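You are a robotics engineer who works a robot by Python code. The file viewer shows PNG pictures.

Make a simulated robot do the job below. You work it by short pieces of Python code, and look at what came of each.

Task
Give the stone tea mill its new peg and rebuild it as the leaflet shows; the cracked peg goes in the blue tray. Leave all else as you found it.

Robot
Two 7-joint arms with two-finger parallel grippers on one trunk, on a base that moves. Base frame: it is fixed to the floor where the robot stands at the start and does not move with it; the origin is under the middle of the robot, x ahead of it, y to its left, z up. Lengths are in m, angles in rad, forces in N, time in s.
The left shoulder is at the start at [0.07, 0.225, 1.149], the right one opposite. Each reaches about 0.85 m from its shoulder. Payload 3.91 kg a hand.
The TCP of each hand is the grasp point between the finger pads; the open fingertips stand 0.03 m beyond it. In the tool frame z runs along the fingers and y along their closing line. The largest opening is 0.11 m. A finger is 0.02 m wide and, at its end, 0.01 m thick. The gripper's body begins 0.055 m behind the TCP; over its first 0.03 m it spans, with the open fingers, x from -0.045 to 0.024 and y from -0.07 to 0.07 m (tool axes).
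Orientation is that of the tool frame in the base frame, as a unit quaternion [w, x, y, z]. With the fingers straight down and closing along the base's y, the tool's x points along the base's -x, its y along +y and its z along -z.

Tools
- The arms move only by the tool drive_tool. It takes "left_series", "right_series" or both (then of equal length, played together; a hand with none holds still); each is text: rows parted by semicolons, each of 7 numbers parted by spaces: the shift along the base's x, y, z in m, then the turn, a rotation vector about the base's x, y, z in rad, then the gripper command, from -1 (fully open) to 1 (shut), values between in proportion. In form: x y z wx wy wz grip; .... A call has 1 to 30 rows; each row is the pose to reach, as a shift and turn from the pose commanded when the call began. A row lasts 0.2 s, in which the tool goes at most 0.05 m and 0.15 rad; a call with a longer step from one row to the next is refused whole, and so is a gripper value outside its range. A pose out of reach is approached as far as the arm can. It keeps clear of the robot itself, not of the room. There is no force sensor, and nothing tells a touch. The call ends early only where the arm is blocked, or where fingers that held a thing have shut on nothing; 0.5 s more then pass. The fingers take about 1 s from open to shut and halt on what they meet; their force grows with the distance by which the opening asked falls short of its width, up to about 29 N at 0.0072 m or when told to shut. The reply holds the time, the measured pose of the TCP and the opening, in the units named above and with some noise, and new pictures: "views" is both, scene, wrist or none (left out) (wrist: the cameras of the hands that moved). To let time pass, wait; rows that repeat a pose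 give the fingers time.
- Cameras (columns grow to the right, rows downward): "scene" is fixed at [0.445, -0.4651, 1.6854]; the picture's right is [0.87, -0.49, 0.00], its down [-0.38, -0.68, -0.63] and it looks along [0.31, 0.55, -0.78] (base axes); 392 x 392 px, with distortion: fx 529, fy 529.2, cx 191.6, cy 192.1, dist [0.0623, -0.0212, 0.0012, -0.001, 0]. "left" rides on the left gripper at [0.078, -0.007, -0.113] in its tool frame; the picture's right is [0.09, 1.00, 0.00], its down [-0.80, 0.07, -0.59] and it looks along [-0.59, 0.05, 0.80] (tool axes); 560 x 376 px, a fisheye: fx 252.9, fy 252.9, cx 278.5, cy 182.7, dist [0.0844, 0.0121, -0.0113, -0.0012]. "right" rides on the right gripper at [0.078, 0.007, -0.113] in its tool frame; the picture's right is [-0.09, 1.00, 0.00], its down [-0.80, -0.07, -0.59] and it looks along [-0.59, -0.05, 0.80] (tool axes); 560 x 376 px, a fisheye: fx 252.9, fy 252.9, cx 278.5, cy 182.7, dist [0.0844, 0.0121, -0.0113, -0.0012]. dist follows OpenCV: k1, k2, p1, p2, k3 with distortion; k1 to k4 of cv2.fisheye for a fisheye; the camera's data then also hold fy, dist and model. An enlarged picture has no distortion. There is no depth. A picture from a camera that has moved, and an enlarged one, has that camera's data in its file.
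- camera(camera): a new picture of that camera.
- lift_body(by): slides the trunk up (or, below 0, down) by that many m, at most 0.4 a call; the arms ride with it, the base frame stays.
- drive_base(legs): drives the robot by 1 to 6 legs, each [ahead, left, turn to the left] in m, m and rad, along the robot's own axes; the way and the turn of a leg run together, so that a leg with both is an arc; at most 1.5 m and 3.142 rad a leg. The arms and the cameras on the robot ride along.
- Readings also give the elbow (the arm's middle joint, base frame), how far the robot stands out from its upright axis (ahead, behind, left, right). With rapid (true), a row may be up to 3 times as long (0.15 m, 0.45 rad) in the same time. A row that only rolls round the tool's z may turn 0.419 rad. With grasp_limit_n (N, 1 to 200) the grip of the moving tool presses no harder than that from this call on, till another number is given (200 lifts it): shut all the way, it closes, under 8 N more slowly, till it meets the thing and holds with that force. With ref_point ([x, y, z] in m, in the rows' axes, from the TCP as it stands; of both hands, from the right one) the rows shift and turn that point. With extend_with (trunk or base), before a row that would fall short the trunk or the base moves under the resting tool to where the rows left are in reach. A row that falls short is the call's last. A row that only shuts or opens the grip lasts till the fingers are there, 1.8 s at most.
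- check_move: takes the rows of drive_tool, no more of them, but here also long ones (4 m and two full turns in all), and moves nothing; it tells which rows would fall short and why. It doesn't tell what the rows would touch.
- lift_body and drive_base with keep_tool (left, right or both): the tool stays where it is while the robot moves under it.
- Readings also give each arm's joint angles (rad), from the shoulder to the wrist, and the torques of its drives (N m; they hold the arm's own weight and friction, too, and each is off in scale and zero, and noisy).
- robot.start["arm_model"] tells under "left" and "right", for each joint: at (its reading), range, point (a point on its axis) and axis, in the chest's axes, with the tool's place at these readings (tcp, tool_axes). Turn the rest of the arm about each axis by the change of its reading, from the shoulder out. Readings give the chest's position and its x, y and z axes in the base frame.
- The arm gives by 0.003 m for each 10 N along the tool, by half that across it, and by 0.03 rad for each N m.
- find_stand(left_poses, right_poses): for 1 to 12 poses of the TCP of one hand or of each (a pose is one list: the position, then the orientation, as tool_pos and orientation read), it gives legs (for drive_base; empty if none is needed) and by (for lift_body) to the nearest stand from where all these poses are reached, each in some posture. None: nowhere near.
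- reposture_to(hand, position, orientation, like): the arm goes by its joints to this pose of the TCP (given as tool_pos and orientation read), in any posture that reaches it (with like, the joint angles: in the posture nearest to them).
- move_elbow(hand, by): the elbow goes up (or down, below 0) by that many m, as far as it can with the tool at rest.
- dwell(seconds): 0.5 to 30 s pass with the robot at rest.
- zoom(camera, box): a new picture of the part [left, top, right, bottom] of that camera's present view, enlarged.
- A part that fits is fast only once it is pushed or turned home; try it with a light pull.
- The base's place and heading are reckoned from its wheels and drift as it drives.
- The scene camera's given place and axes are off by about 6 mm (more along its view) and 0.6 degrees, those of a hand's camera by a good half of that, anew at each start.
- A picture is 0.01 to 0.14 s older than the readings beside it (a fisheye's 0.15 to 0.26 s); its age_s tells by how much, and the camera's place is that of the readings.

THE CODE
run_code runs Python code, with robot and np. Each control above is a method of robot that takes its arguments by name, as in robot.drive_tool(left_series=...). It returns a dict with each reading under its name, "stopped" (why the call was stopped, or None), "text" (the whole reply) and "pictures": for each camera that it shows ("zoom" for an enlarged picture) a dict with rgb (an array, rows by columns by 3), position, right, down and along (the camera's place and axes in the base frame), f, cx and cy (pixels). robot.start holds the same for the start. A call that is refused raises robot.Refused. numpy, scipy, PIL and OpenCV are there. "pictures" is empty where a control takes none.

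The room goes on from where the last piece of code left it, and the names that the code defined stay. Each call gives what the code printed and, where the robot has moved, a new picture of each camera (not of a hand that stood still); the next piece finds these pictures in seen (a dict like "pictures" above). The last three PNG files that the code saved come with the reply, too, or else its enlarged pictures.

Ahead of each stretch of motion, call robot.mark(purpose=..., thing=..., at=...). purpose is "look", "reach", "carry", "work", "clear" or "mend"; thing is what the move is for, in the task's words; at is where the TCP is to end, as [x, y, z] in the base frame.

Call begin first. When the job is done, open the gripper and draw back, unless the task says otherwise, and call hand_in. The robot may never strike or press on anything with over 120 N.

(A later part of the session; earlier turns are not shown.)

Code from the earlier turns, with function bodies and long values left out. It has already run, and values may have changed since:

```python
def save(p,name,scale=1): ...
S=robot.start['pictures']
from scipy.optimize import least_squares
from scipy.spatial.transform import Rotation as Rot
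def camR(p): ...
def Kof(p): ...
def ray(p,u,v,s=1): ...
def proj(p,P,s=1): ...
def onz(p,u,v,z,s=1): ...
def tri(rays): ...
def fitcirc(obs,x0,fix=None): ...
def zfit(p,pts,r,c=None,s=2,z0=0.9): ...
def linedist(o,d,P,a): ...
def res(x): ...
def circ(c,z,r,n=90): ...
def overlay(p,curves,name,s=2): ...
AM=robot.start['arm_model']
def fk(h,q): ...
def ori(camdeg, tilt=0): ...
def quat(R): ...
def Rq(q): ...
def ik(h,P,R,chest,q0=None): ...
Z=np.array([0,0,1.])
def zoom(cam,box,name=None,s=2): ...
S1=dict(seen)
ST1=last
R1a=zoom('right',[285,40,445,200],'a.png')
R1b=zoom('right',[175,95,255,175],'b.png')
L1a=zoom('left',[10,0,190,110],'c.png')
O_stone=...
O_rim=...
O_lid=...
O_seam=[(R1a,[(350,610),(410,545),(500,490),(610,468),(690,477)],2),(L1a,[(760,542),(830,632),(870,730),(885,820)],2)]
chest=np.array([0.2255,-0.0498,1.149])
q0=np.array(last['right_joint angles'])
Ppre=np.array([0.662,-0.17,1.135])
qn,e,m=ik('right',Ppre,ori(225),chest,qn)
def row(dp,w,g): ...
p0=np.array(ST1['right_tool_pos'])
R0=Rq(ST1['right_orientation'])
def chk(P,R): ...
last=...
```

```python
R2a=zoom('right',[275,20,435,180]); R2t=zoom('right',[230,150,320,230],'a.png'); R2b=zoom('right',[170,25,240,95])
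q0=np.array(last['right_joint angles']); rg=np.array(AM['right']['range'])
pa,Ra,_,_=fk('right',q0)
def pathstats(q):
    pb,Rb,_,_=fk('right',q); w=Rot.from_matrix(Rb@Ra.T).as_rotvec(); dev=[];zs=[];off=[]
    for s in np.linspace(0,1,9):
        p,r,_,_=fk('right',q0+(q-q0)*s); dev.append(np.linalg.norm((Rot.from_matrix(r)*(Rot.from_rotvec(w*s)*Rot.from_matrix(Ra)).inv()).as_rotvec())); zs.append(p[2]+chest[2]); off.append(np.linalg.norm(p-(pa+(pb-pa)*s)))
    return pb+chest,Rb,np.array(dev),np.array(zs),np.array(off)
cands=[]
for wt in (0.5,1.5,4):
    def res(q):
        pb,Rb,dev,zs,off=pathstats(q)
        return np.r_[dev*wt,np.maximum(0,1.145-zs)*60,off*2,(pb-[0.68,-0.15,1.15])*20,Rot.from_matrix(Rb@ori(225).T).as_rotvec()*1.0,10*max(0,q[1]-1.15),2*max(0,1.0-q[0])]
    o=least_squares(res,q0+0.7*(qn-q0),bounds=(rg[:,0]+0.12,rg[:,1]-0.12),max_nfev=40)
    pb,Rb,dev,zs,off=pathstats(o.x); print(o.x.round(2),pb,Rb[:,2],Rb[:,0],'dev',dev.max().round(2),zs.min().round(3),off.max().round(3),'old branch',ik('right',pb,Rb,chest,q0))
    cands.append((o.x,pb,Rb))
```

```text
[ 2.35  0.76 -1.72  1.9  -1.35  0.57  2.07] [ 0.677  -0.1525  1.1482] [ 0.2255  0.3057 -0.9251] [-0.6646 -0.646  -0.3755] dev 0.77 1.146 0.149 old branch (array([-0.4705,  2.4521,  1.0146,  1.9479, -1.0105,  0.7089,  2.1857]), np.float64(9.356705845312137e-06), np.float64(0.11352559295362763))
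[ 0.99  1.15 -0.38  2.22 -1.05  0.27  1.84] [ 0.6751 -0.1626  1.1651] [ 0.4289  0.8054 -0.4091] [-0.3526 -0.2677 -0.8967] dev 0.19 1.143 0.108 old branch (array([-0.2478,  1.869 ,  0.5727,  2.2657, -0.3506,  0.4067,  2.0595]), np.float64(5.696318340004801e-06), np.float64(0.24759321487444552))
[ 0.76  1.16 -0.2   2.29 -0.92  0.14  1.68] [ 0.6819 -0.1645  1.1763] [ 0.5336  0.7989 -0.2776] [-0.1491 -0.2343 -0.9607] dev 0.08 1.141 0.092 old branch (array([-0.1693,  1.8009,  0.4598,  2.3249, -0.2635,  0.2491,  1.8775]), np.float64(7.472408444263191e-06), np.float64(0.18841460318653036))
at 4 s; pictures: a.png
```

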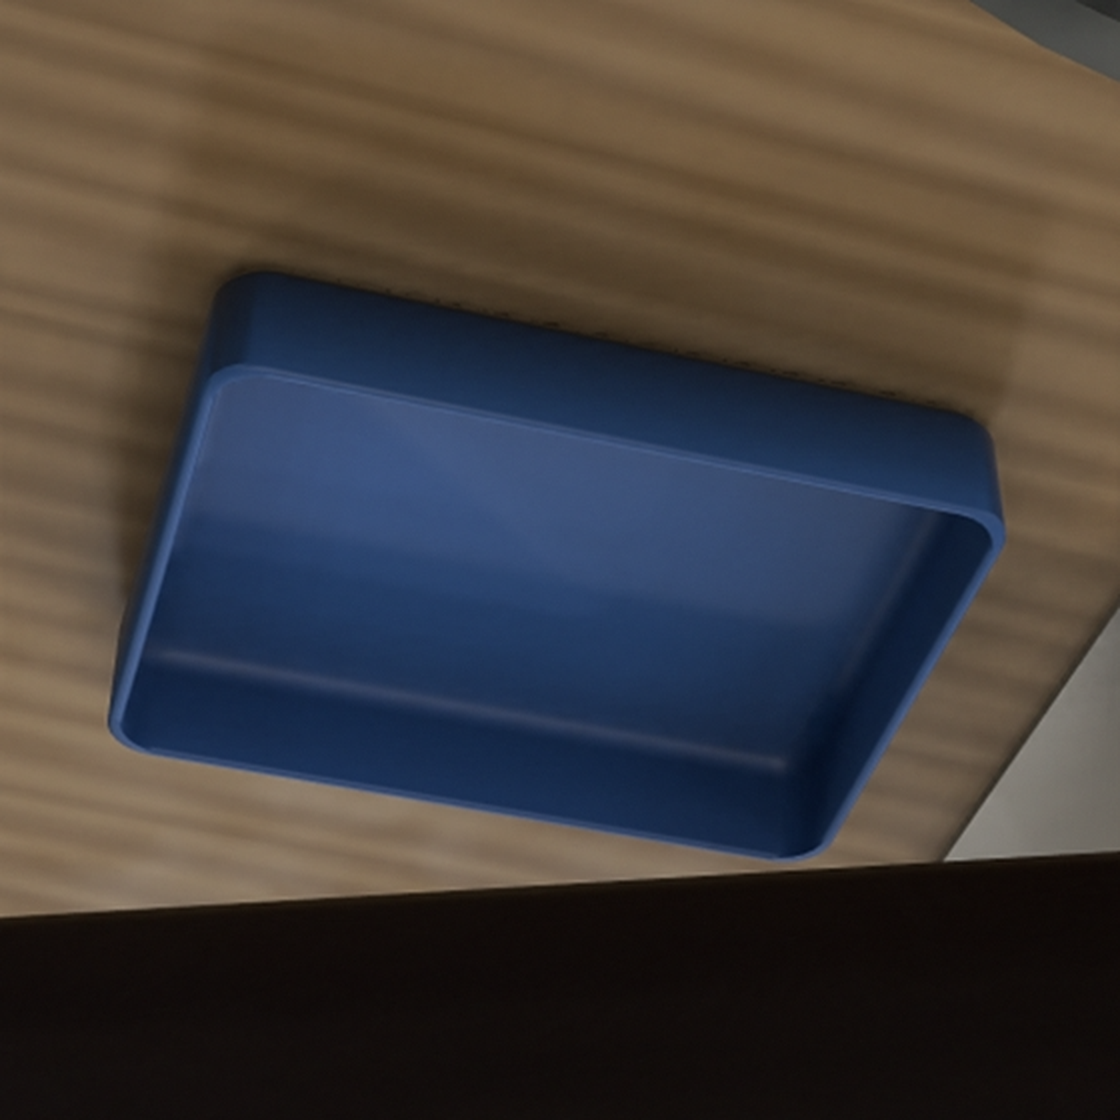

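```python
qq=np.array([1.2,1.08,-0.6,2.18,-1.1,0.3,1.88])
pb,Rb,dev,zs,off=pathstats(qq); print(pb,Rb[:,2],dev.max(),zs.min(),off.max())
if dev.max()>0.3 or zs.min()<1.135: qq,pb,Rb=cands[1]
last=robot.reposture_to(hand='right',position=[float(v) for v in pb],orientation=quat(Rb),like=[float(v) for v in qq]); print(last['text'])
```

```text
[ 0.668  -0.1336  1.1568] [ 0.3321  0.8129 -0.4784] 0.2899078990480158 1.138499041816746 0.12871203932476719
t: 8.5
left_tool_pos: [0.7884, 0.1029, 1.1009]
left_orientation: [-0.001, -0.001, 1.0, 0.001]
left_finger_gap: 0.1099
left_joint angles: [2.342, 0.211, -2.278, 1.183, -1.459, 0.869, 2.313]
left_joint torques: [17.15, 0.27, 5.3, -6.77, 0.16, -0.13, 0.23]
left_elbow: [0.5119, 0.2253, 1.3492]
right_tool_pos: [0.6671, -0.134, 1.1576]
right_orientation: [0.386, -0.391, 0.765, 0.336]
right_finger_gap: 0.11
right_joint angles: [2.019, 1.281, -1.555, 2.225, -0.686, 0.417, 2.018]
right_joint torques: [8.45, -3.15, 8.2, -3.29, 1.71, -0.12, -0.08]
right_elbow: [0.3902, -0.5561, 1.1958]
trunk travel left (down, up): [-0.644, 0.296]
robot x, y, heading: [0.2194, -0.0497, 0.007]
stands out: [0.622, 0.265, 0.353, 0.575]
chest position: [0.2244, -0.0501, 1.1481]
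chest axes: [[1.0, 0.0032, -0.0039], [-0.0032, 1.0, 0.0008], [0.0039, -0.0008, 1.0]]
at 8 s; pictures: scene, right
```

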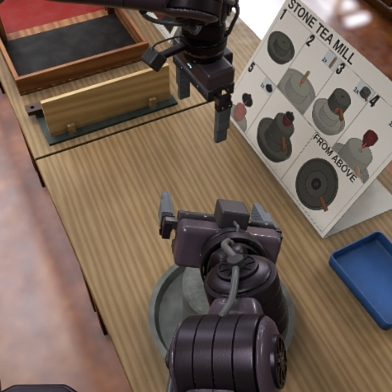

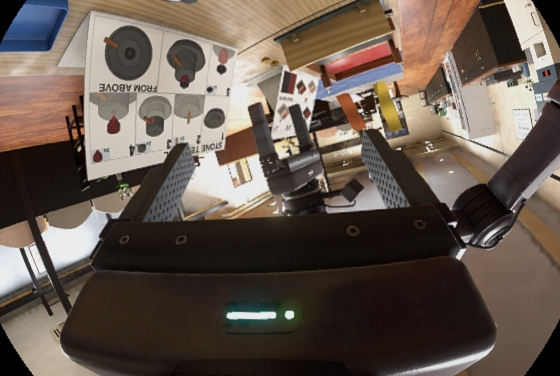

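```python
from scipy.spatial.transform import Slerp
from scipy.interpolate import PchipInterpolator
LEAF=zoom('right',[75,5,245,180])
CMD={'right':[pb.copy(),Rb.copy(),-1.0],'left':[np.array(last['left_tool_pos']),Rq(last['left_orientation']),-1.0]}
def G(w): return float(np.clip(1-2*w/0.11,-1,1))
def plan(h,wps):
    # wps: (row number, position, R or None, grip or None); smooth through them
    p0,R0,g0=CMD[h]; ts=[0];X=[np.zeros(6)];gs=[g0];R=R0
    for t,p,r,g in wps:
        R=R if r is None else r
        ts.append(t);X.append(np.r_[np.array(p,float)-p0,Rot.from_matrix(R@R0.T).as_rotvec()]);gs.append(gs[-1] if g is None else g)
    f=PchipInterpolator([-1]+ts+[ts[-1]+1],np.array([X[0]]+X+[X[-1]]))
    k=np.arange(1,ts[-1]+1); return np.c_[f(k),np.interp(k,ts,gs)]
def txt(a): return '; '.join(' '.join('%.5f'%v for v in r) for r in a)
def show(r,hs=('left','right')):
    print('t',r['t'],'stopped',r['stopped'])
    for h in hs:
        p=np.array(r[h+'_tool_pos']); print(' ',h,p,'err',p-CMD[h][0],'rot',Rot.from_matrix(Rq(r[h+'_orientation'])@CMD[h][1].T).as_rotvec().round(3),'gap',r[h+'_finger_gap'],'\n    q',r[h+'_joint angles'],'tau',r[h+'_joint torques'])
def go(left=None,right=None,check=False,quiet=False,**kw):
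    global last
    A={h:(w if isinstance(w,np.ndarray) else plan(h,w)) for h,w in (('left',left),('right',right)) if w is not None}
    n=max(len(a) for a in A.values())
    A={h:np.r_[a,np.repeat(a[-1:],n-len(a),0)] for h,a in A.items()}
    args={h+'_series':txt(a) for h,a in A.items()}
    c=robot.check_move(**args)['text']
    if check or 'short' in c.split('\n')[0] and 'would fall short' in c:
        print('CHECK',c)
        if check: return
        raise RuntimeError('not moved')
    last=robot.drive_tool(**args,**kw)
    for h,a in A.items():
        CMD[h]=[CMD[h][0]+a[-1,:3],Rot.from_rotvec(a[-1,3:6]).as_matrix()@CMD[h][1],a[-1,6]]
    if not quiet: show(last,list(A))
    if last['stopped']: print(last['text']); raise RuntimeError('stopped')
    return last
def mark(p,t,at): robot.mark(purpose=p,thing=t,at=[float(v) for v in at])
def zat(cam,P,half,name=None,s=2):
    p=robot.camera(camera=cam)['pictures'][cam]; u,v=proj(p,P)[0]; H,W=p['rgb'].shape[:2]
    return zoom(cam,[max(0,u-half),max(0,v-half),min(W,u+half),min(H,v+half)],name,s)
C=np.array([0.692,-0.136]); C3=np.array([*C,0])
mark('reach','lid of the mill',C3+Z*1.042)
go(right=[(12,C3+Z*1.075,ori(225),G(0.05))])
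R3=zat('right',C3+Z*0.99,95,'a.png'); L3=zoom('left',[10,0,110,70],'b.png'); save(LEAF['rgb'][::-1,::-1].copy(),'c.png',2)
```

```text
t 11.4 stopped None
  right [ 0.6914 -0.1365  1.0753] err [-0.0006 -0.0005  0.0003] rot [ 0.004  0.002 -0.004] gap 0.0501 
    q [2.431, 0.351, -2.087, 1.7, -1.302, 0.764, 2.035] tau [12.83, 1.45, 6.42, -4.97, 0.01, -0.11, -0.02]
at 11 s; pictures: scene, right, a.png, b.png, c.png
```

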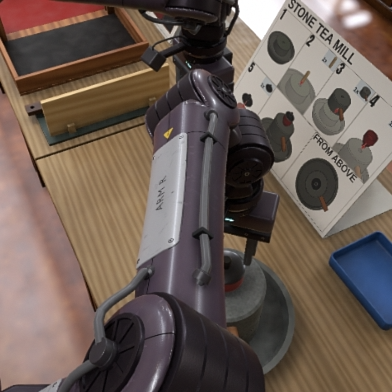

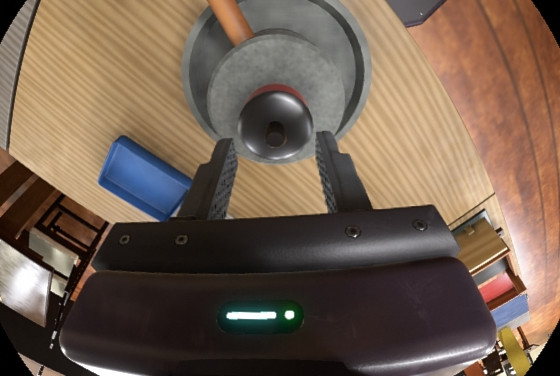

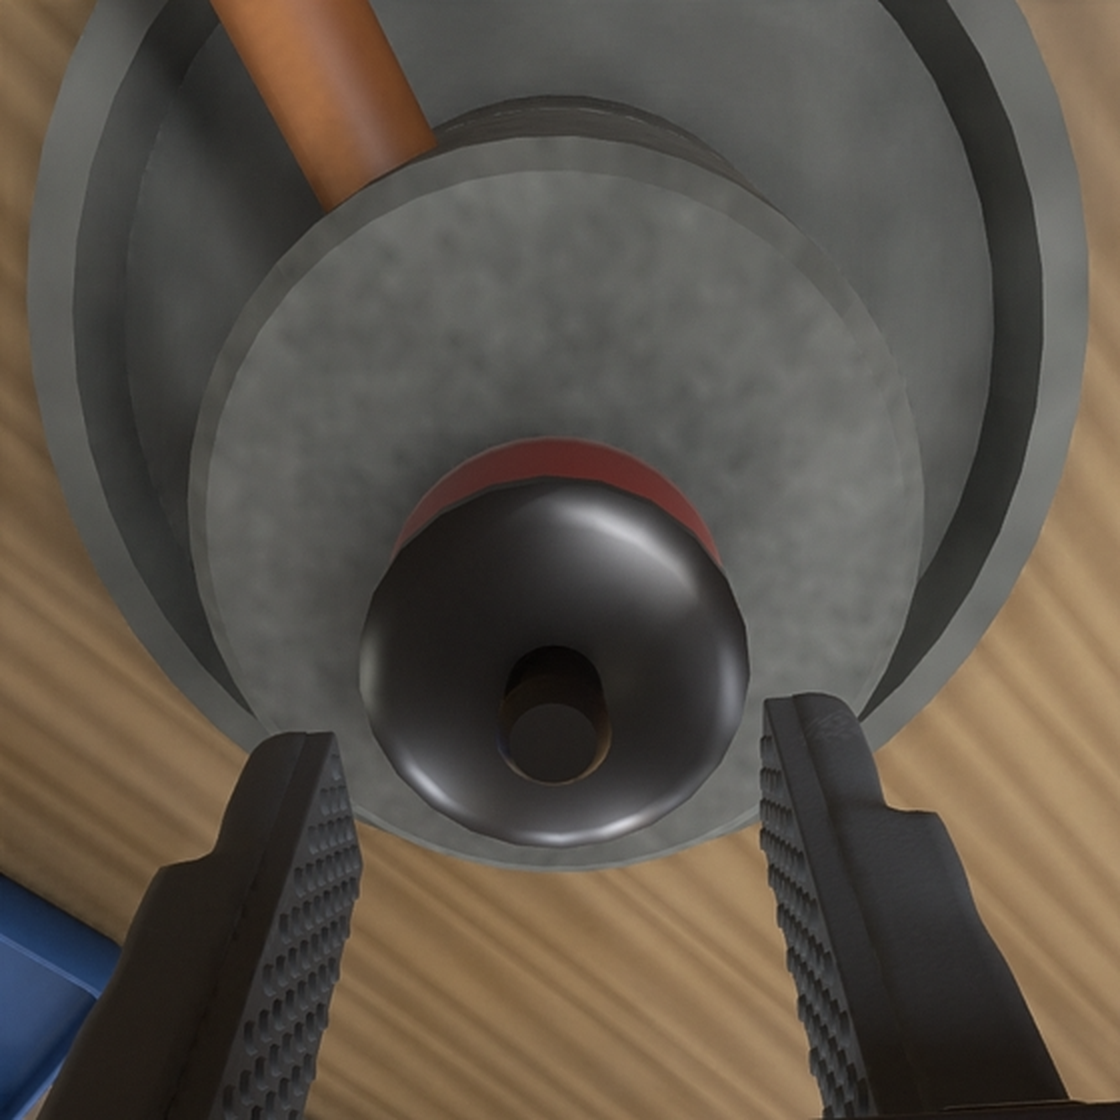

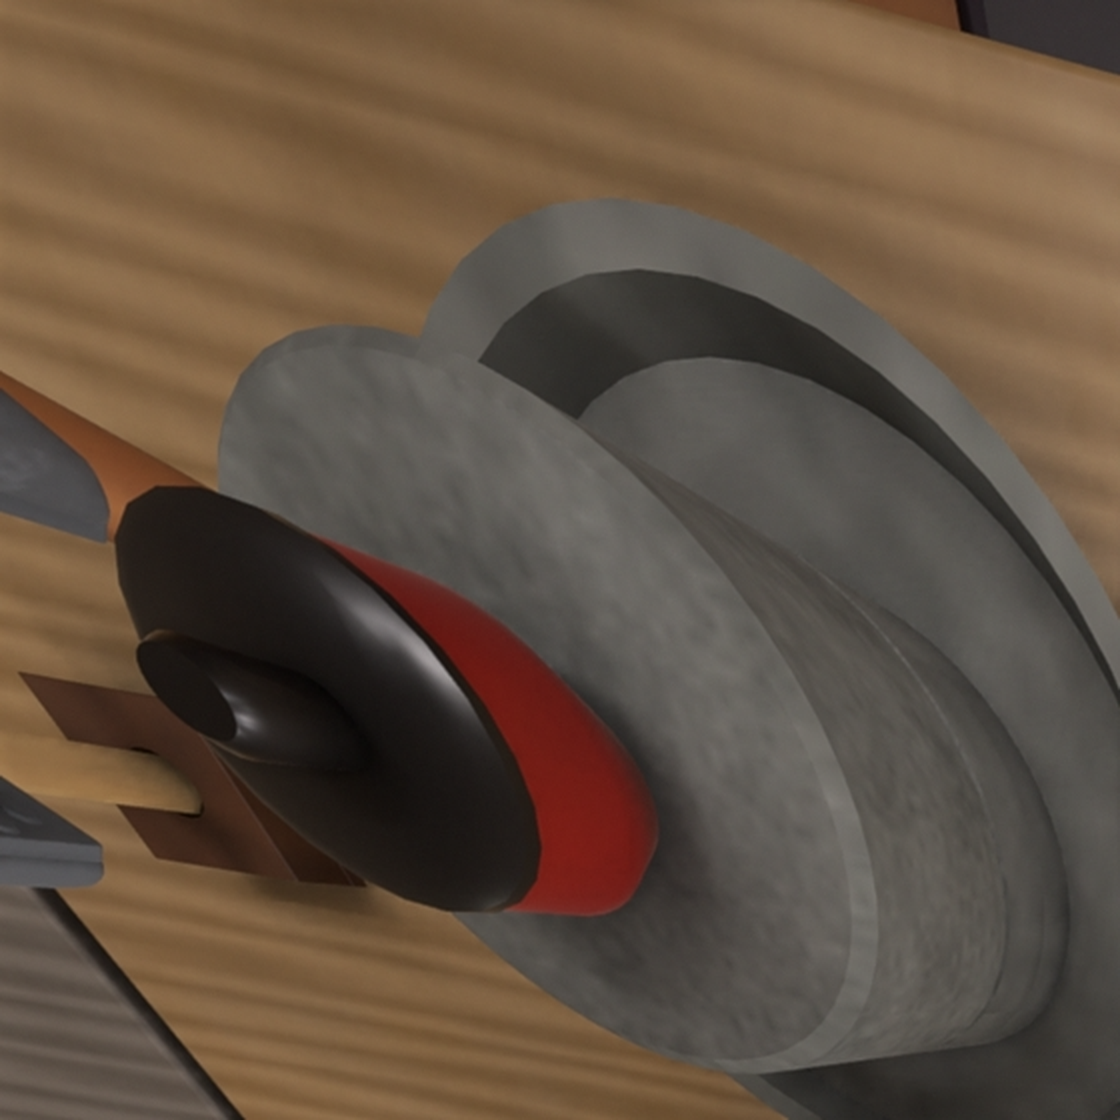

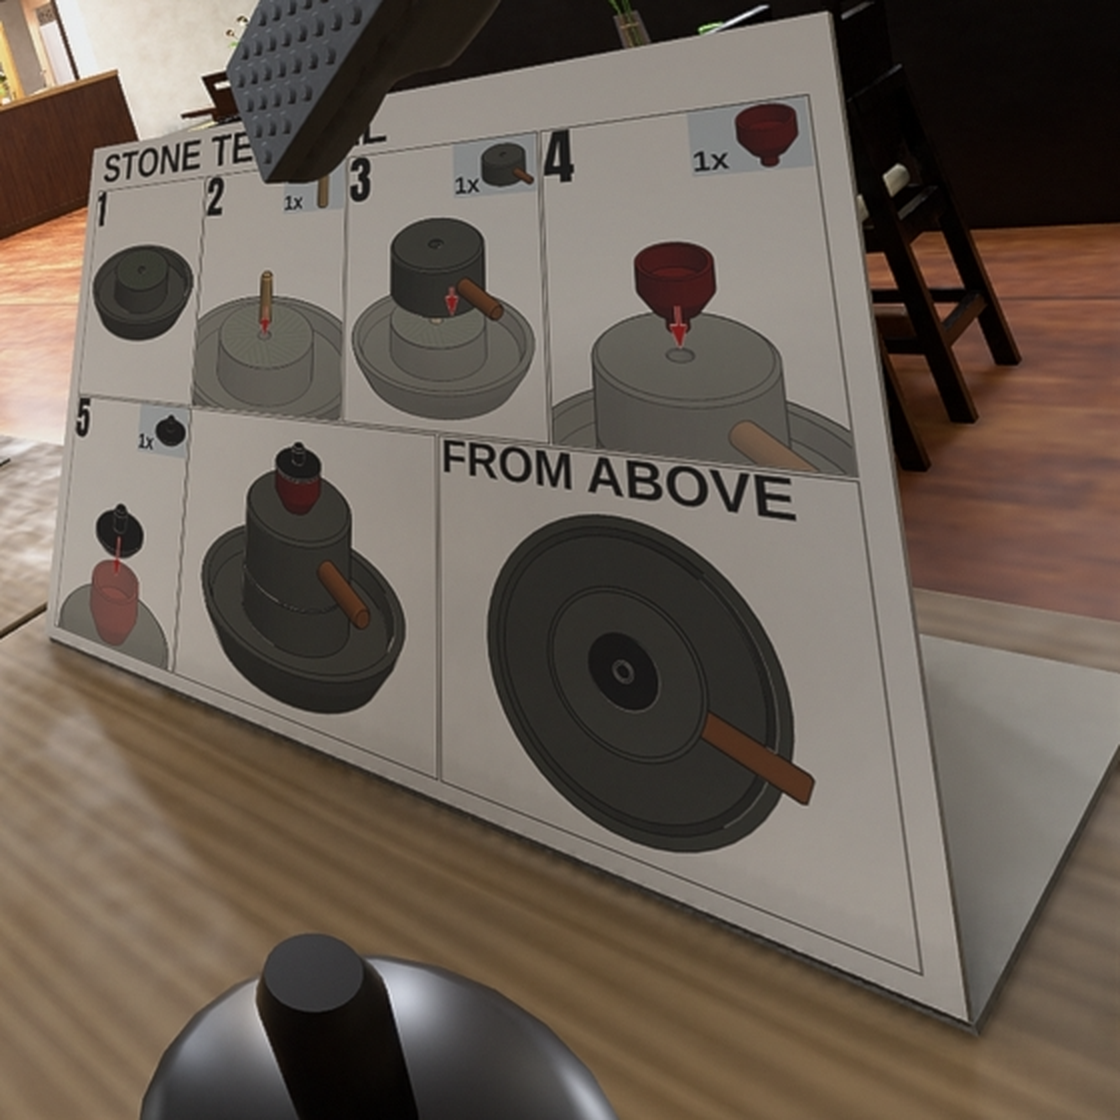

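```python
# nominal camera-in-tool
def nomcam(h):
    p=S[h]; Rt=Rq(robot.start[h+'_orientation']); return Rt.T@camR(p)
CT={h:(np.array([0.078,-0.007 if h=='left' else 0.007,-0.113]),nomcam(h)) for h in ('left','right')}
for h in CT: print(h,CT[h][1].T, Rq(robot.start[h+'_orientation']).T@(S[h]['position']-robot.start[h+'_tool_pos']), Rq(ST1[h+'_orientation']).T@(S1[h]['position']-ST1[h+'_tool_pos']))
def toolray(h,p,u,v,s=2):
    o,d=ray(p,u,v,s); return CT[h][0],CT[h][1]@camR(p).T@d
def ony(h,p,u,v,y):
    o,d=toolray(h,p,u,v); return o+d*(y-o[1])/d[1]
print('near corners',ony('right',R3,334,732,-0.025),ony('right',R3,764,699,0.025),ony('right',R1a,461,688,0.055),ony('right',R1b,226,679,-0.055))
print('far corners',ony('right',R3,362,868,-0.025),ony('right',R3,760,835,0.025),ony('right',R1a,440,845,0.055),ony('right',R1b,337,1010,-0.055))
kn=[ray(R3,554,743,2),ray(L1a,178,616,2),ray(L3,186,690,2),ray(LEAF,1119-314,1119-972,2)]
print('knob',tri(kn),tri([kn[0],kn[3]]))
o_l=[(R3,[(360,660),(375,590),(440,513),(552,476),(670,512),(730,587),(749,660),(725,752),(660,818),(560,846),(460,822),(392,762)],2)]
o_s=[(R3,[(188,510),(215,355),(290,243),(450,150),(555,135),(670,154),(800,228),(890,345),(925,510),(905,630),(560,871),(450,856),(680,853)],2)]
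o_r=[(R3,[(27,280),(45,115),(40,430),(100,585),(200,708),(1088,290),(1060,100),(1060,490),(980,645)],2)]
print('lid',fitcirc(o_l+O_lid[:1],[.69,-.137,1.008,.03]),fitcirc(o_l+O_lid,[.69,-.137,1.008,.03]))
print('stone',fitcirc(o_s+O_stone[:1],[.69,-.137,.96,.065]),fitcirc(o_s+O_stone,[.69,-.137,.96,.065]))
print('rim',fitcirc(o_r+O_rim[:1],[.69,-.137,.86,.12]))
```

```text
left [[ 0.0882  0.996  -0.0007]
 [-0.8014  0.0706 -0.594 ]
 [-0.5916  0.053   0.8045]] [ 0.079  -0.0072 -0.1122] [ 0.0809 -0.0075 -0.1125]
right [[-0.0897  0.9959 -0.0011]
 [-0.8008 -0.0728 -0.5944]
 [-0.5921 -0.0524  0.8042]] [ 0.0791  0.0079 -0.1124] [ 0.0797  0.0075 -0.1129]
near corners [ 0.0156 -0.025   0.0184] [0.0078 0.025  0.0341] [0.0091 0.055  0.031 ] [ 0.0134 -0.055   0.0237]
far corners [-0.0019 -0.025   0.0176] [-0.0144  0.025   0.0385] [-0.0108  0.055   0.0314] [-0.005  -0.055   0.0233]
knob (array([ 0.6914, -0.1353,  1.0305]), [0.0022670167158653303, 0.0012661666554569142, 0.0017883493339098905, 0.0007943272836124138]) (array([ 0.6927, -0.1349,  1.0296]), [0.0014946050167589284, 0.0014946050167589805])
lid (array([ 0.694 , -0.1355,  1.0084,  0.0292]), np.float64(0.0004435202935978537)) (array([ 0.6933, -0.1353,  1.0081,  0.0293]), np.float64(0.0019744359144843737))
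stone (array([ 0.6936, -0.1358,  0.9614,  0.0651]), np.float64(0.0007331749503943358)) (array([ 0.6933, -0.1356,  0.9613,  0.0651]), np.float64(0.0019844865969805003))
rim (array([ 0.6925, -0.1358,  0.8676,  0.1224]), np.float64(0.002163329655786056))
at 11 s; pictures: none, as the robot has not moved
```

```python
LF=zoom('left',[150,40,410,260],'a.png'); save(R2a,'b.png',2); save(R2b,'c.png',2)
```

```text
at 11 s; pictures: a.png, b.png, c.png
```

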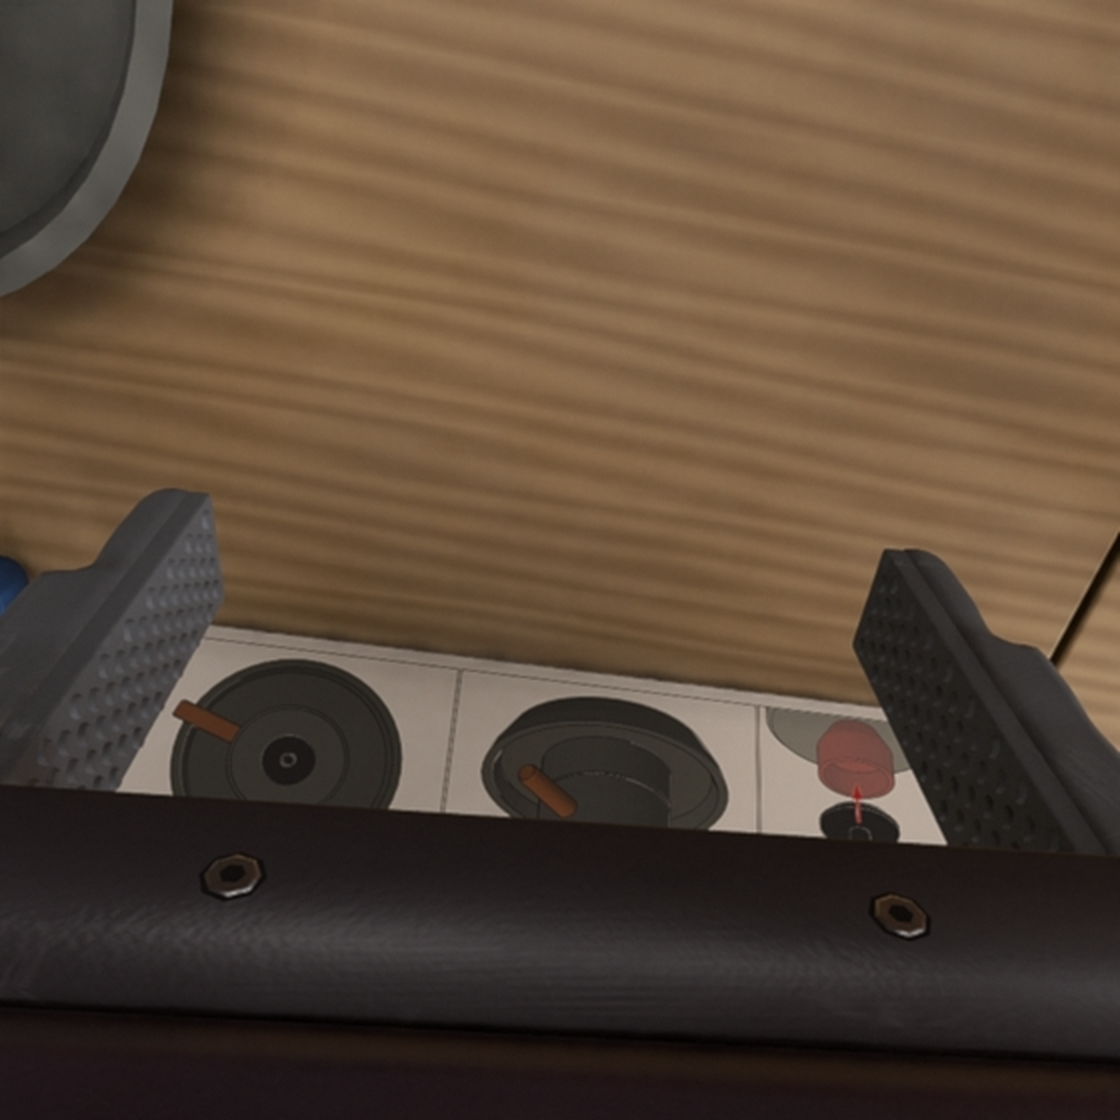

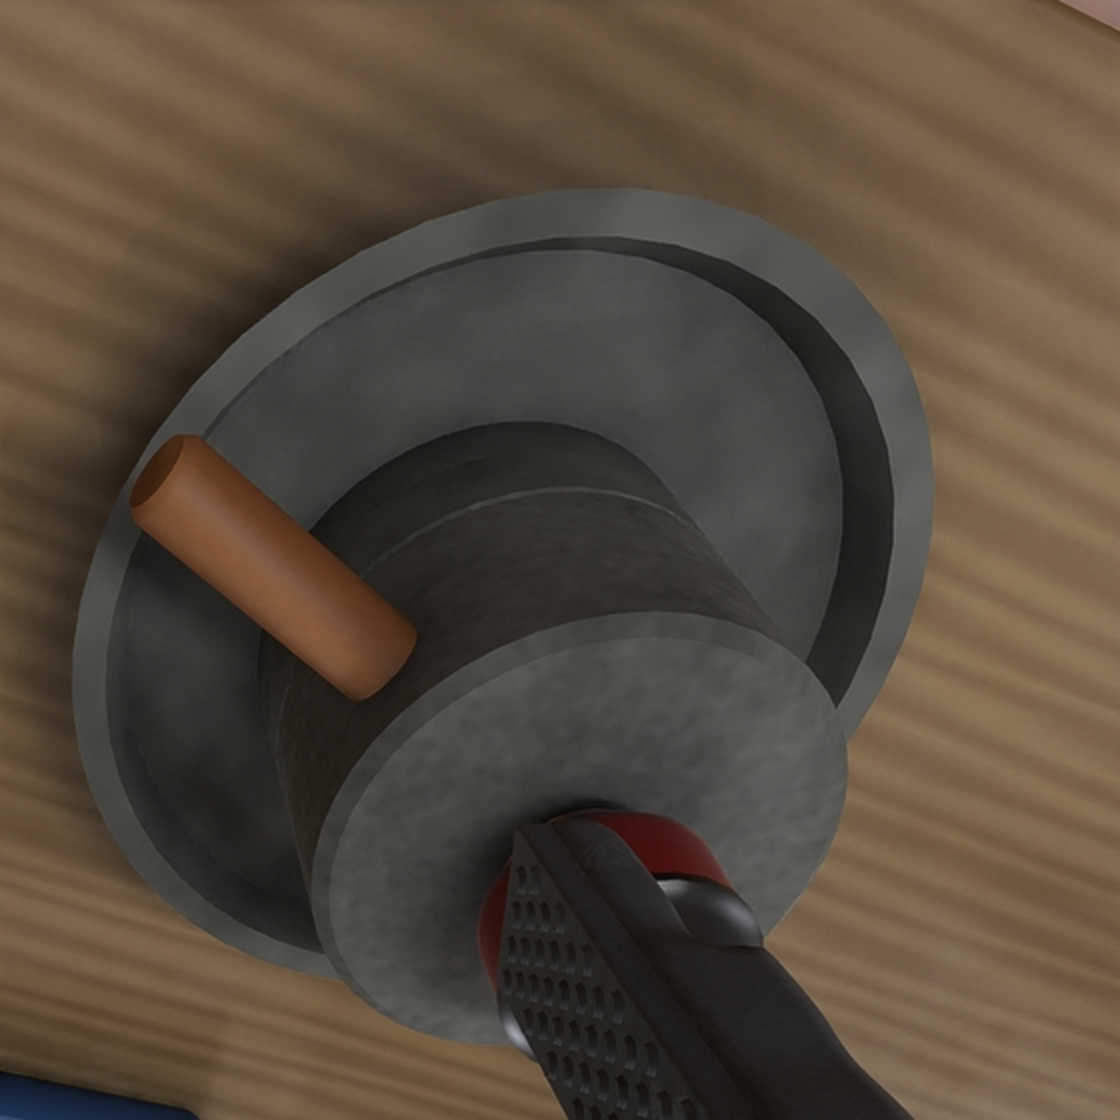

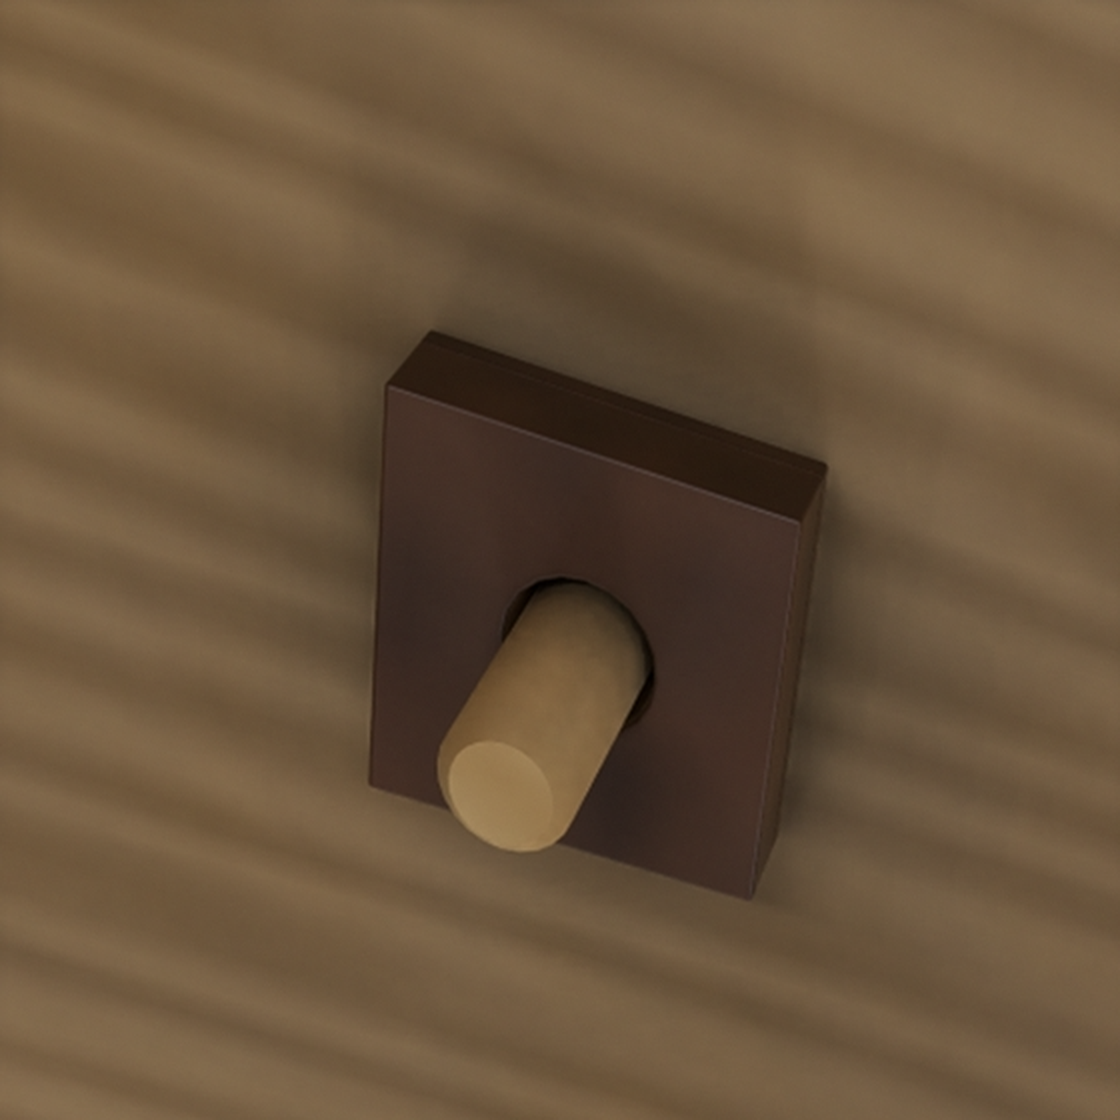

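```python
MOUNT={'left':np.zeros(6),'right':np.zeros(6)}
def cor(h,p,m=None,n=None):
    m=MOUNT[h] if m is None else m
    Rt=camR(p)@CT[h][1].T
    Rc=Rt@Rot.from_rotvec(m[3:]).as_matrix()@CT[h][1]; pos=p['position']+Rt@m[:3]
    if n is not None: Rc=Rot.from_rotvec(n[3:]).as_matrix()@Rc; pos=pos+n[:3]
    q=dict(p); q.update(position=pos,right=Rc[:,0],down=Rc[:,1],along=Rc[:,2]); return q
def intool(h,p,m=None):
    m=MOUNT[h] if m is None else m
    Rc=Rot.from_rotvec(m[3:]).as_matrix()@CT[h][1]
    q=dict(p); q.update(position=CT[h][0]+m[:3],right=Rc[:,0],down=Rc[:,1],along=Rc[:,2]); return q
def rays(p,pts,s=2):
    a=(np.array(pts,float)+0.5)/s-0.5; d=np.c_[(a-[p['cx'],p['cy']])/p['f'],np.ones(len(a))]@camR(p).T
    return p['position'],d/np.linalg.norm(d,axis=1,keepdims=True)
FING=[('right',R3,(334,732),0,-.025),('right',R3,(764,699),0,.025),('right',R1a,(461,688),0,.055),('right',R1b,(226,679),0,-.055),
('right',R3,(362,868),1,-.025),('right',R3,(760,835),1,.025),('right',R1a,(440,845),1,.055),('right',R1b,(337,1010),1,-.055),
('left',LF,(209,493),0,-.055),('left',LF,(885,549),0,.055),('left',LF,(224,598),1,-.055),('left',LF,(853,648),1,.055)]
OBS=[] # hand, view key, picture, feature, points
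def add(h,k,p,f,pts): OBS.append((h,k,p,f,pts))
for f,O in (('stone',O_stone),('rim',O_rim),('lid',O_lid),('seam',O_seam)):
    add('right','r1',R1a,f,O[0][1]); add('left','l1',L1a,f,O[1][1])
add('right','r3',R3,'lid',o_l[0][1]);add('right','r3',R3,'stone',o_s[0][1]);add('right','r3',R3,'rim',o_r[0][1])
add('right','r2',R2a,'rim',[(73,680),(95,545),(120,840),(230,945),(220,357),(400,232),(600,187),(780,228),(890,330),(935,490),(900,660)])
add('right','r2',R2a,'stone',[(311,900),(350,775),(460,668),(560,625),(660,612),(760,633),(848,770),(380,1010),(450,1040)])
add('right','r2',R2a,'seam',[(400,545),(480,507),(570,489),(650,502)])
add('right','r3',R3,'knob',[(554,743)]);add('left','l1',L1a,'knob',[(178,616)]);add('left','l3',L3,'knob',[(186,690)]);add('right','rl',LEAF,'knob',[(805,147)])
for f,a,b,c,d in (('b1',(346,429),(387,384),(23,594),(19,672)),('b2',(426,763),(370,785),(140,754),(157,857)),('b3',(780,753),(750,899),(266,775),(299,881))):
    add('right','r1',R1b,f,[a]);add('right','r2',R2b,f,[b]);add('left','l1',L1a,f,[c]);add('left','l3',L3,f,[d])
add('right','r1',R1b,'b3f',[(804,682)]);add('left','l3',L3,'b3f',[(366,886)]);add('right','r2',R2b,'b3f',[(779,832)])
FEAT={'stone':[.693,-.136,.961,.065],'rim':[.693,-.136,.866,.122],'lid':[.693,-.136,1.008,.029],'seam':[.693,-.136,.894,.065],'knob':[.693,-.136,1.029],'b1':[.672,-.429,.8415],'b2':[.721,-.431,.8415],'b3':[.723,-.382,.8415],'b3f':[.723,-.382,.82]}
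def bundle():
    views=sorted({o[1] for o in OBS}); fk_=list(FEAT)
    def unpack(x):
        M={'left':x[:6],'right':x[6:12]};F=x[12:16];i=16;N={};D={}
        for v in views: N[v]=x[i:i+6];i+=6
        for f in fk_: D[f]=x[i:i+len(FEAT[f])];i+=len(FEAT[f])
        return M,F,N,D
    def res(x):
        M,F,N,D=unpack(x); r=[]
        for h in M: r+=list(M[h]/([.003]*3+[.005]*3))
        for v in N: r+=list(N[v]/([.0007]*3+[.002]*3))
        r+=list((F-[.01,.03,-.01,.03])/.001)
        for h,p,uv,k,y in FING:
            o,d=rays(intool(h,p,M[h]),[uv]); r+=list(np.cross(np.array([F[2*k],y,F[2*k+1]])-o,d[0])/(.0003+.0004*k))
        for h,k,p,f,pts in OBS:
            o,d=rays(cor(h,p,M[h],N[k]),pts); X=D[f]
            if len(X)==3: r+=list(np.cross(X-o,d[0])/.0003)
            else:
                P=o+d*((X[2]-o[2])/d[:,2])[:,None]; r+=list((np.linalg.norm(P[:,:2]-X[:2],axis=1)-X[3])/.0005)
        r+=list((D['knob'][:2]-D['lid'][:2])/.0003)+list((D['seam'][[0,1,3]]-D['stone'][[0,1,3]])/.0005)+list((D['b3'][:2]-D['b3f'][:2])/.0002)+[(D['b1'][2]-D['b2'][2])/.0002,(D['b1'][2]-D['b3'][2])/.0002]
        return np.array(r)
    x0=np.r_[MOUNT['left'],MOUNT['right'],.01,.03,-.01,.03,np.zeros(6*len(views)),np.concatenate([FEAT[f] for f in fk_])]
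    o=least_squares(res,x0,x_scale=0.001,max_nfev=8); M,F,N,D=unpack(o.x)
    print('cost',o.cost,len(o.fun),np.abs(o.fun).max()); print(M,F)
    for f in D: print(f,D[f]); FEAT[f]=list(D[f])
    for v in N: print(v,N[v])
    MOUNT.update(M)
bundle()
```

```text
cost 127.06086232706802 276 7.027355572294863
{'left': array([-0.0006,  0.0018,  0.0018,  0.004 , -0.0092,  0.0021]), 'right': array([ 0.    ,  0.0023,  0.0025,  0.0076, -0.0039, -0.0047])} [ 0.0112  0.0284 -0.0085  0.0292]
stone [ 0.6929 -0.1345  0.9604  0.0647]
rim [ 0.6934 -0.1346  0.8649  0.1224]
lid [ 0.6927 -0.1344  1.0081  0.0291]
seam [ 0.6928 -0.1348  0.8959  0.0648]
knob [ 0.6922 -0.1343  1.0295]
b1 [ 0.6733 -0.4275  0.8438]
b2 [ 0.7223 -0.4303  0.8439]
b3 [ 0.7249 -0.3809  0.8437]
b3f [ 0.7248 -0.3809  0.8225]
l1 [-0.0013 -0.0003  0.0012 -0.0006 -0.0017 -0.001 ]
l3 [ 0.0005  0.0002 -0.0004  0.      0.0006  0.0002]
r1 [-0.0006  0.0009  0.001  -0.0004 -0.0011 -0.0003]
r2 [ 0.0006  0.0001 -0.0008 -0.0009 -0.0012  0.0007]
r3 [ 0.      0.0003 -0.0005  0.0007  0.0017  0.0001]
rl [ 0.0008 -0.0012 -0.0005 -0.0016 -0.0003 -0.0017]
at 11 s; pictures: none, as the robot has not moved
```

```python
C=np.array([0.6927,-0.1345]); C3=np.array([*C,0]); TZ=0.8225
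print('knob base',zfit(cor('right',R3),[(554,646)],0.0075,z0=1.01))
LIDG=C3+Z*1.0435
go(right=[(5,LIDG,None,G(0.03)),(6,LIDG,None,G(0.03)),(7,LIDG,None,1)])
LID0=zat('right',C3+Z*1.0,80); LIDST=last
mark('carry','lid of the mill',[0.60,-0.32,0.865])
go(right=[(7,LIDG+Z*0.03,None,1)])
LID1=zat('right',C3+Z*1.03,80,'a.png'); LID1L=zoom('left',[0,0,100,80],'b.png'); zoom('scene',[190,220,270,300],'c.png')
```

```text
knob base [np.float64(1.0142)]
t 14.0 stopped None
  right [ 0.6924 -0.1363  1.0438] err [-0.0003 -0.0018  0.0003] rot [ 0.    -0.     0.005] gap 0.0143 
    q [2.395, 0.351, -2.122, 1.745, -1.222, 0.707, 2.089] tau [12.65, 1.34, 5.66, -5.07, -0.08, -0.07, -0.09]
t 15.7 stopped None
  right [ 0.6931 -0.1355  1.0738] err [ 0.0004 -0.001   0.0003] rot [-0.003  0.001  0.005] gap 0.0143 
    q [2.443, 0.335, -2.11, 1.7, -1.278, 0.773, 2.04] tau [13.74, 0.76, 5.96, -5.28, -0.15, 0.06, -0.06]
at 16 s; pictures: scene, right, a.png, b.png, c.png
```

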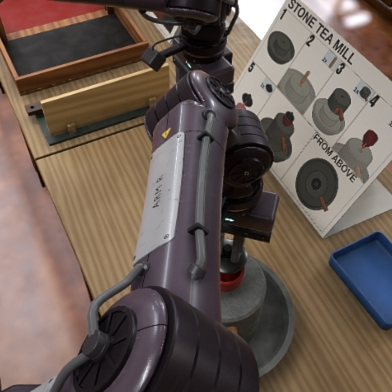

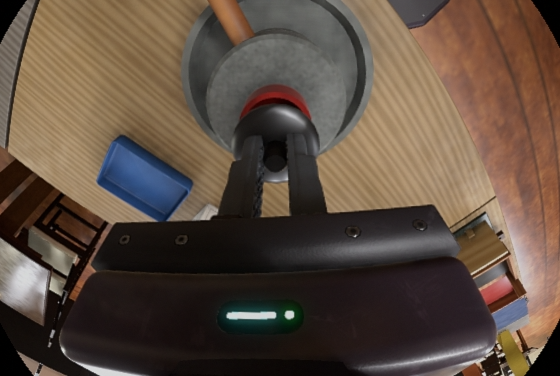

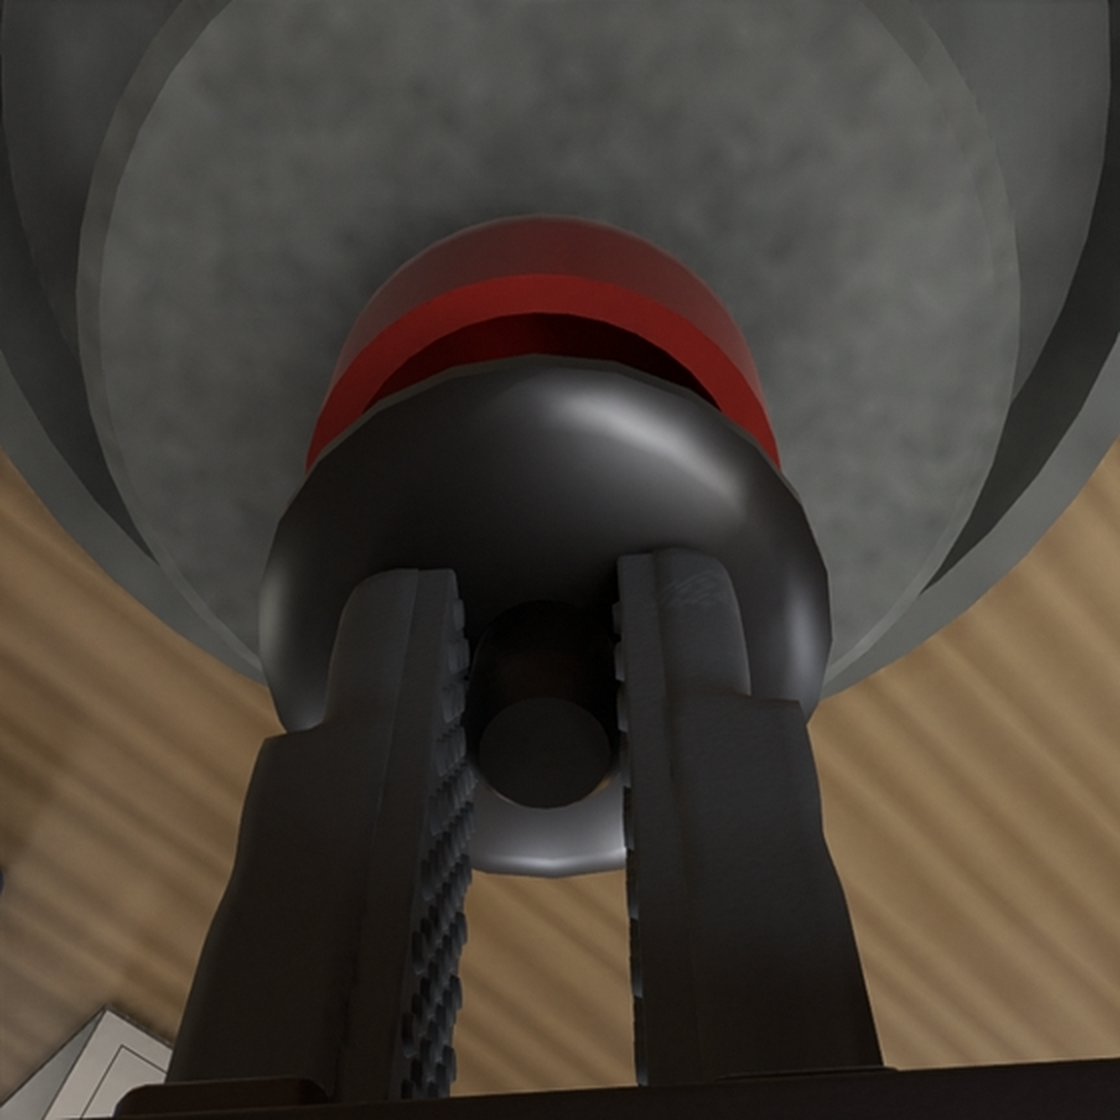

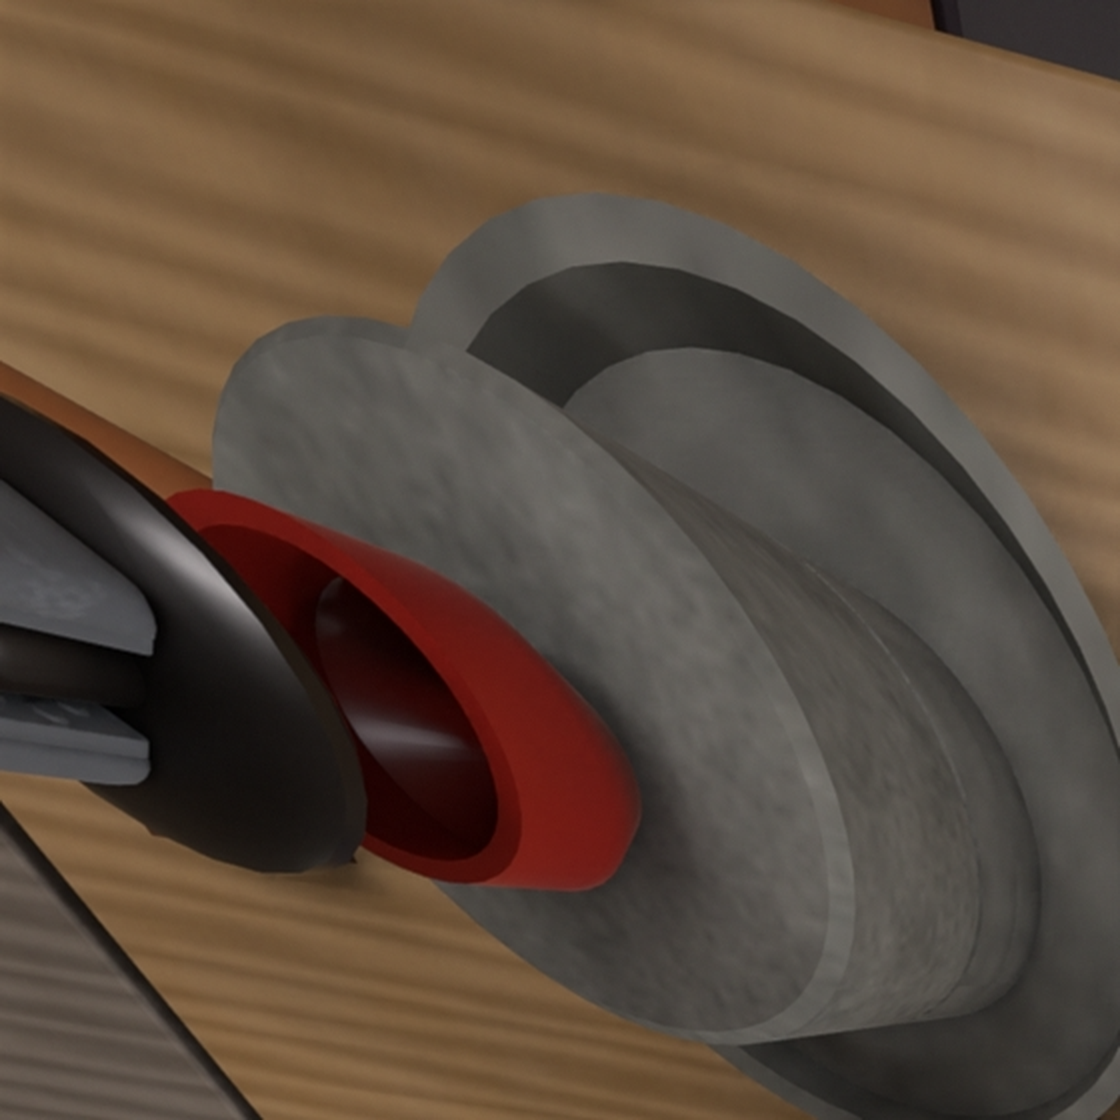

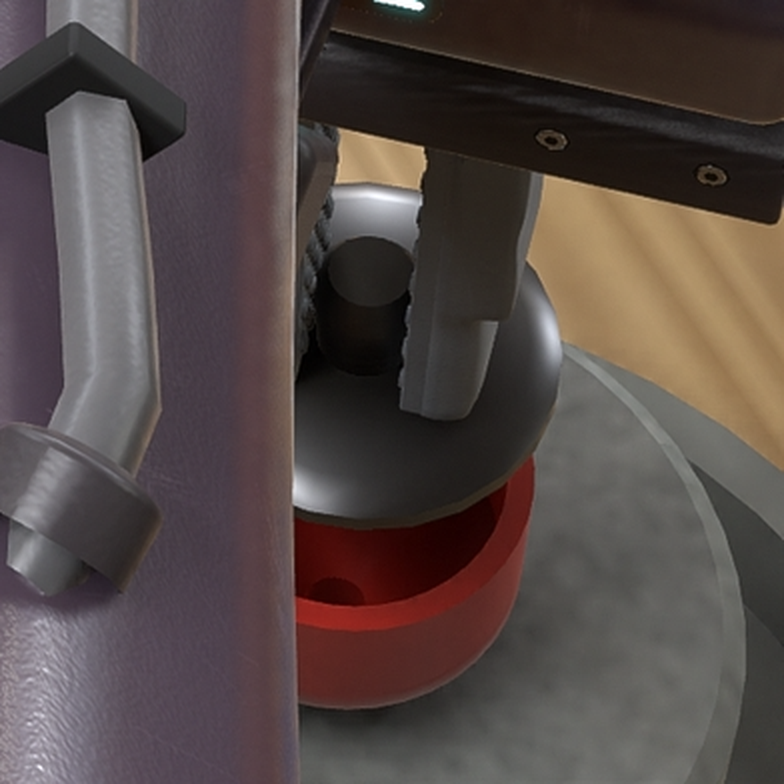

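```python
print('hopper rim',zfit(cor('right',LID1),[(545,274),(420,305),(670,303)],0.028,z0=1.0),fitcirc([(cor('right',LID1),[(545,274),(420,305),(670,303),(345,375),(745,378)],2),(cor('left',LID1L),[(195,490),(521,820),(505,868),(450,883),(400,872),(440,640)],2)],[*C,1.005,.028]))
LIDP=np.array([0.635,-0.315,0.8648])
mark('carry','lid of the mill',LIDP)
go(right=[(5,[0.662,-0.23,1.06],None,1),(10,LIDP+[0.001,0.003,0.075],None,1),(14,LIDP+Z*0.008,None,1),(17,LIDP,None,1)])
LID2=zat('right',LIDP-Z*0.0435,80,'a.png')
```

```text
hopper rim [np.float64(1.0124), np.float64(1.0124), np.float64(1.0112)] (array([ 0.6927, -0.1333,  1.0079,  0.0279]), np.float64(0.0017376399356029623))
t 19.7 stopped None
  right [ 0.6344 -0.3151  0.8643] err [-0.0006 -0.0001 -0.0005] rot [-0.002 -0.001  0.   ] gap 0.0143 
    q [2.1, 0.993, -2.281, 2.066, -1.215, 0.124, 1.782] tau [12.08, -4.04, 7.31, -1.15, -0.07, -0.02, 0.0]
at 20 s; pictures: scene, right, a.png
```

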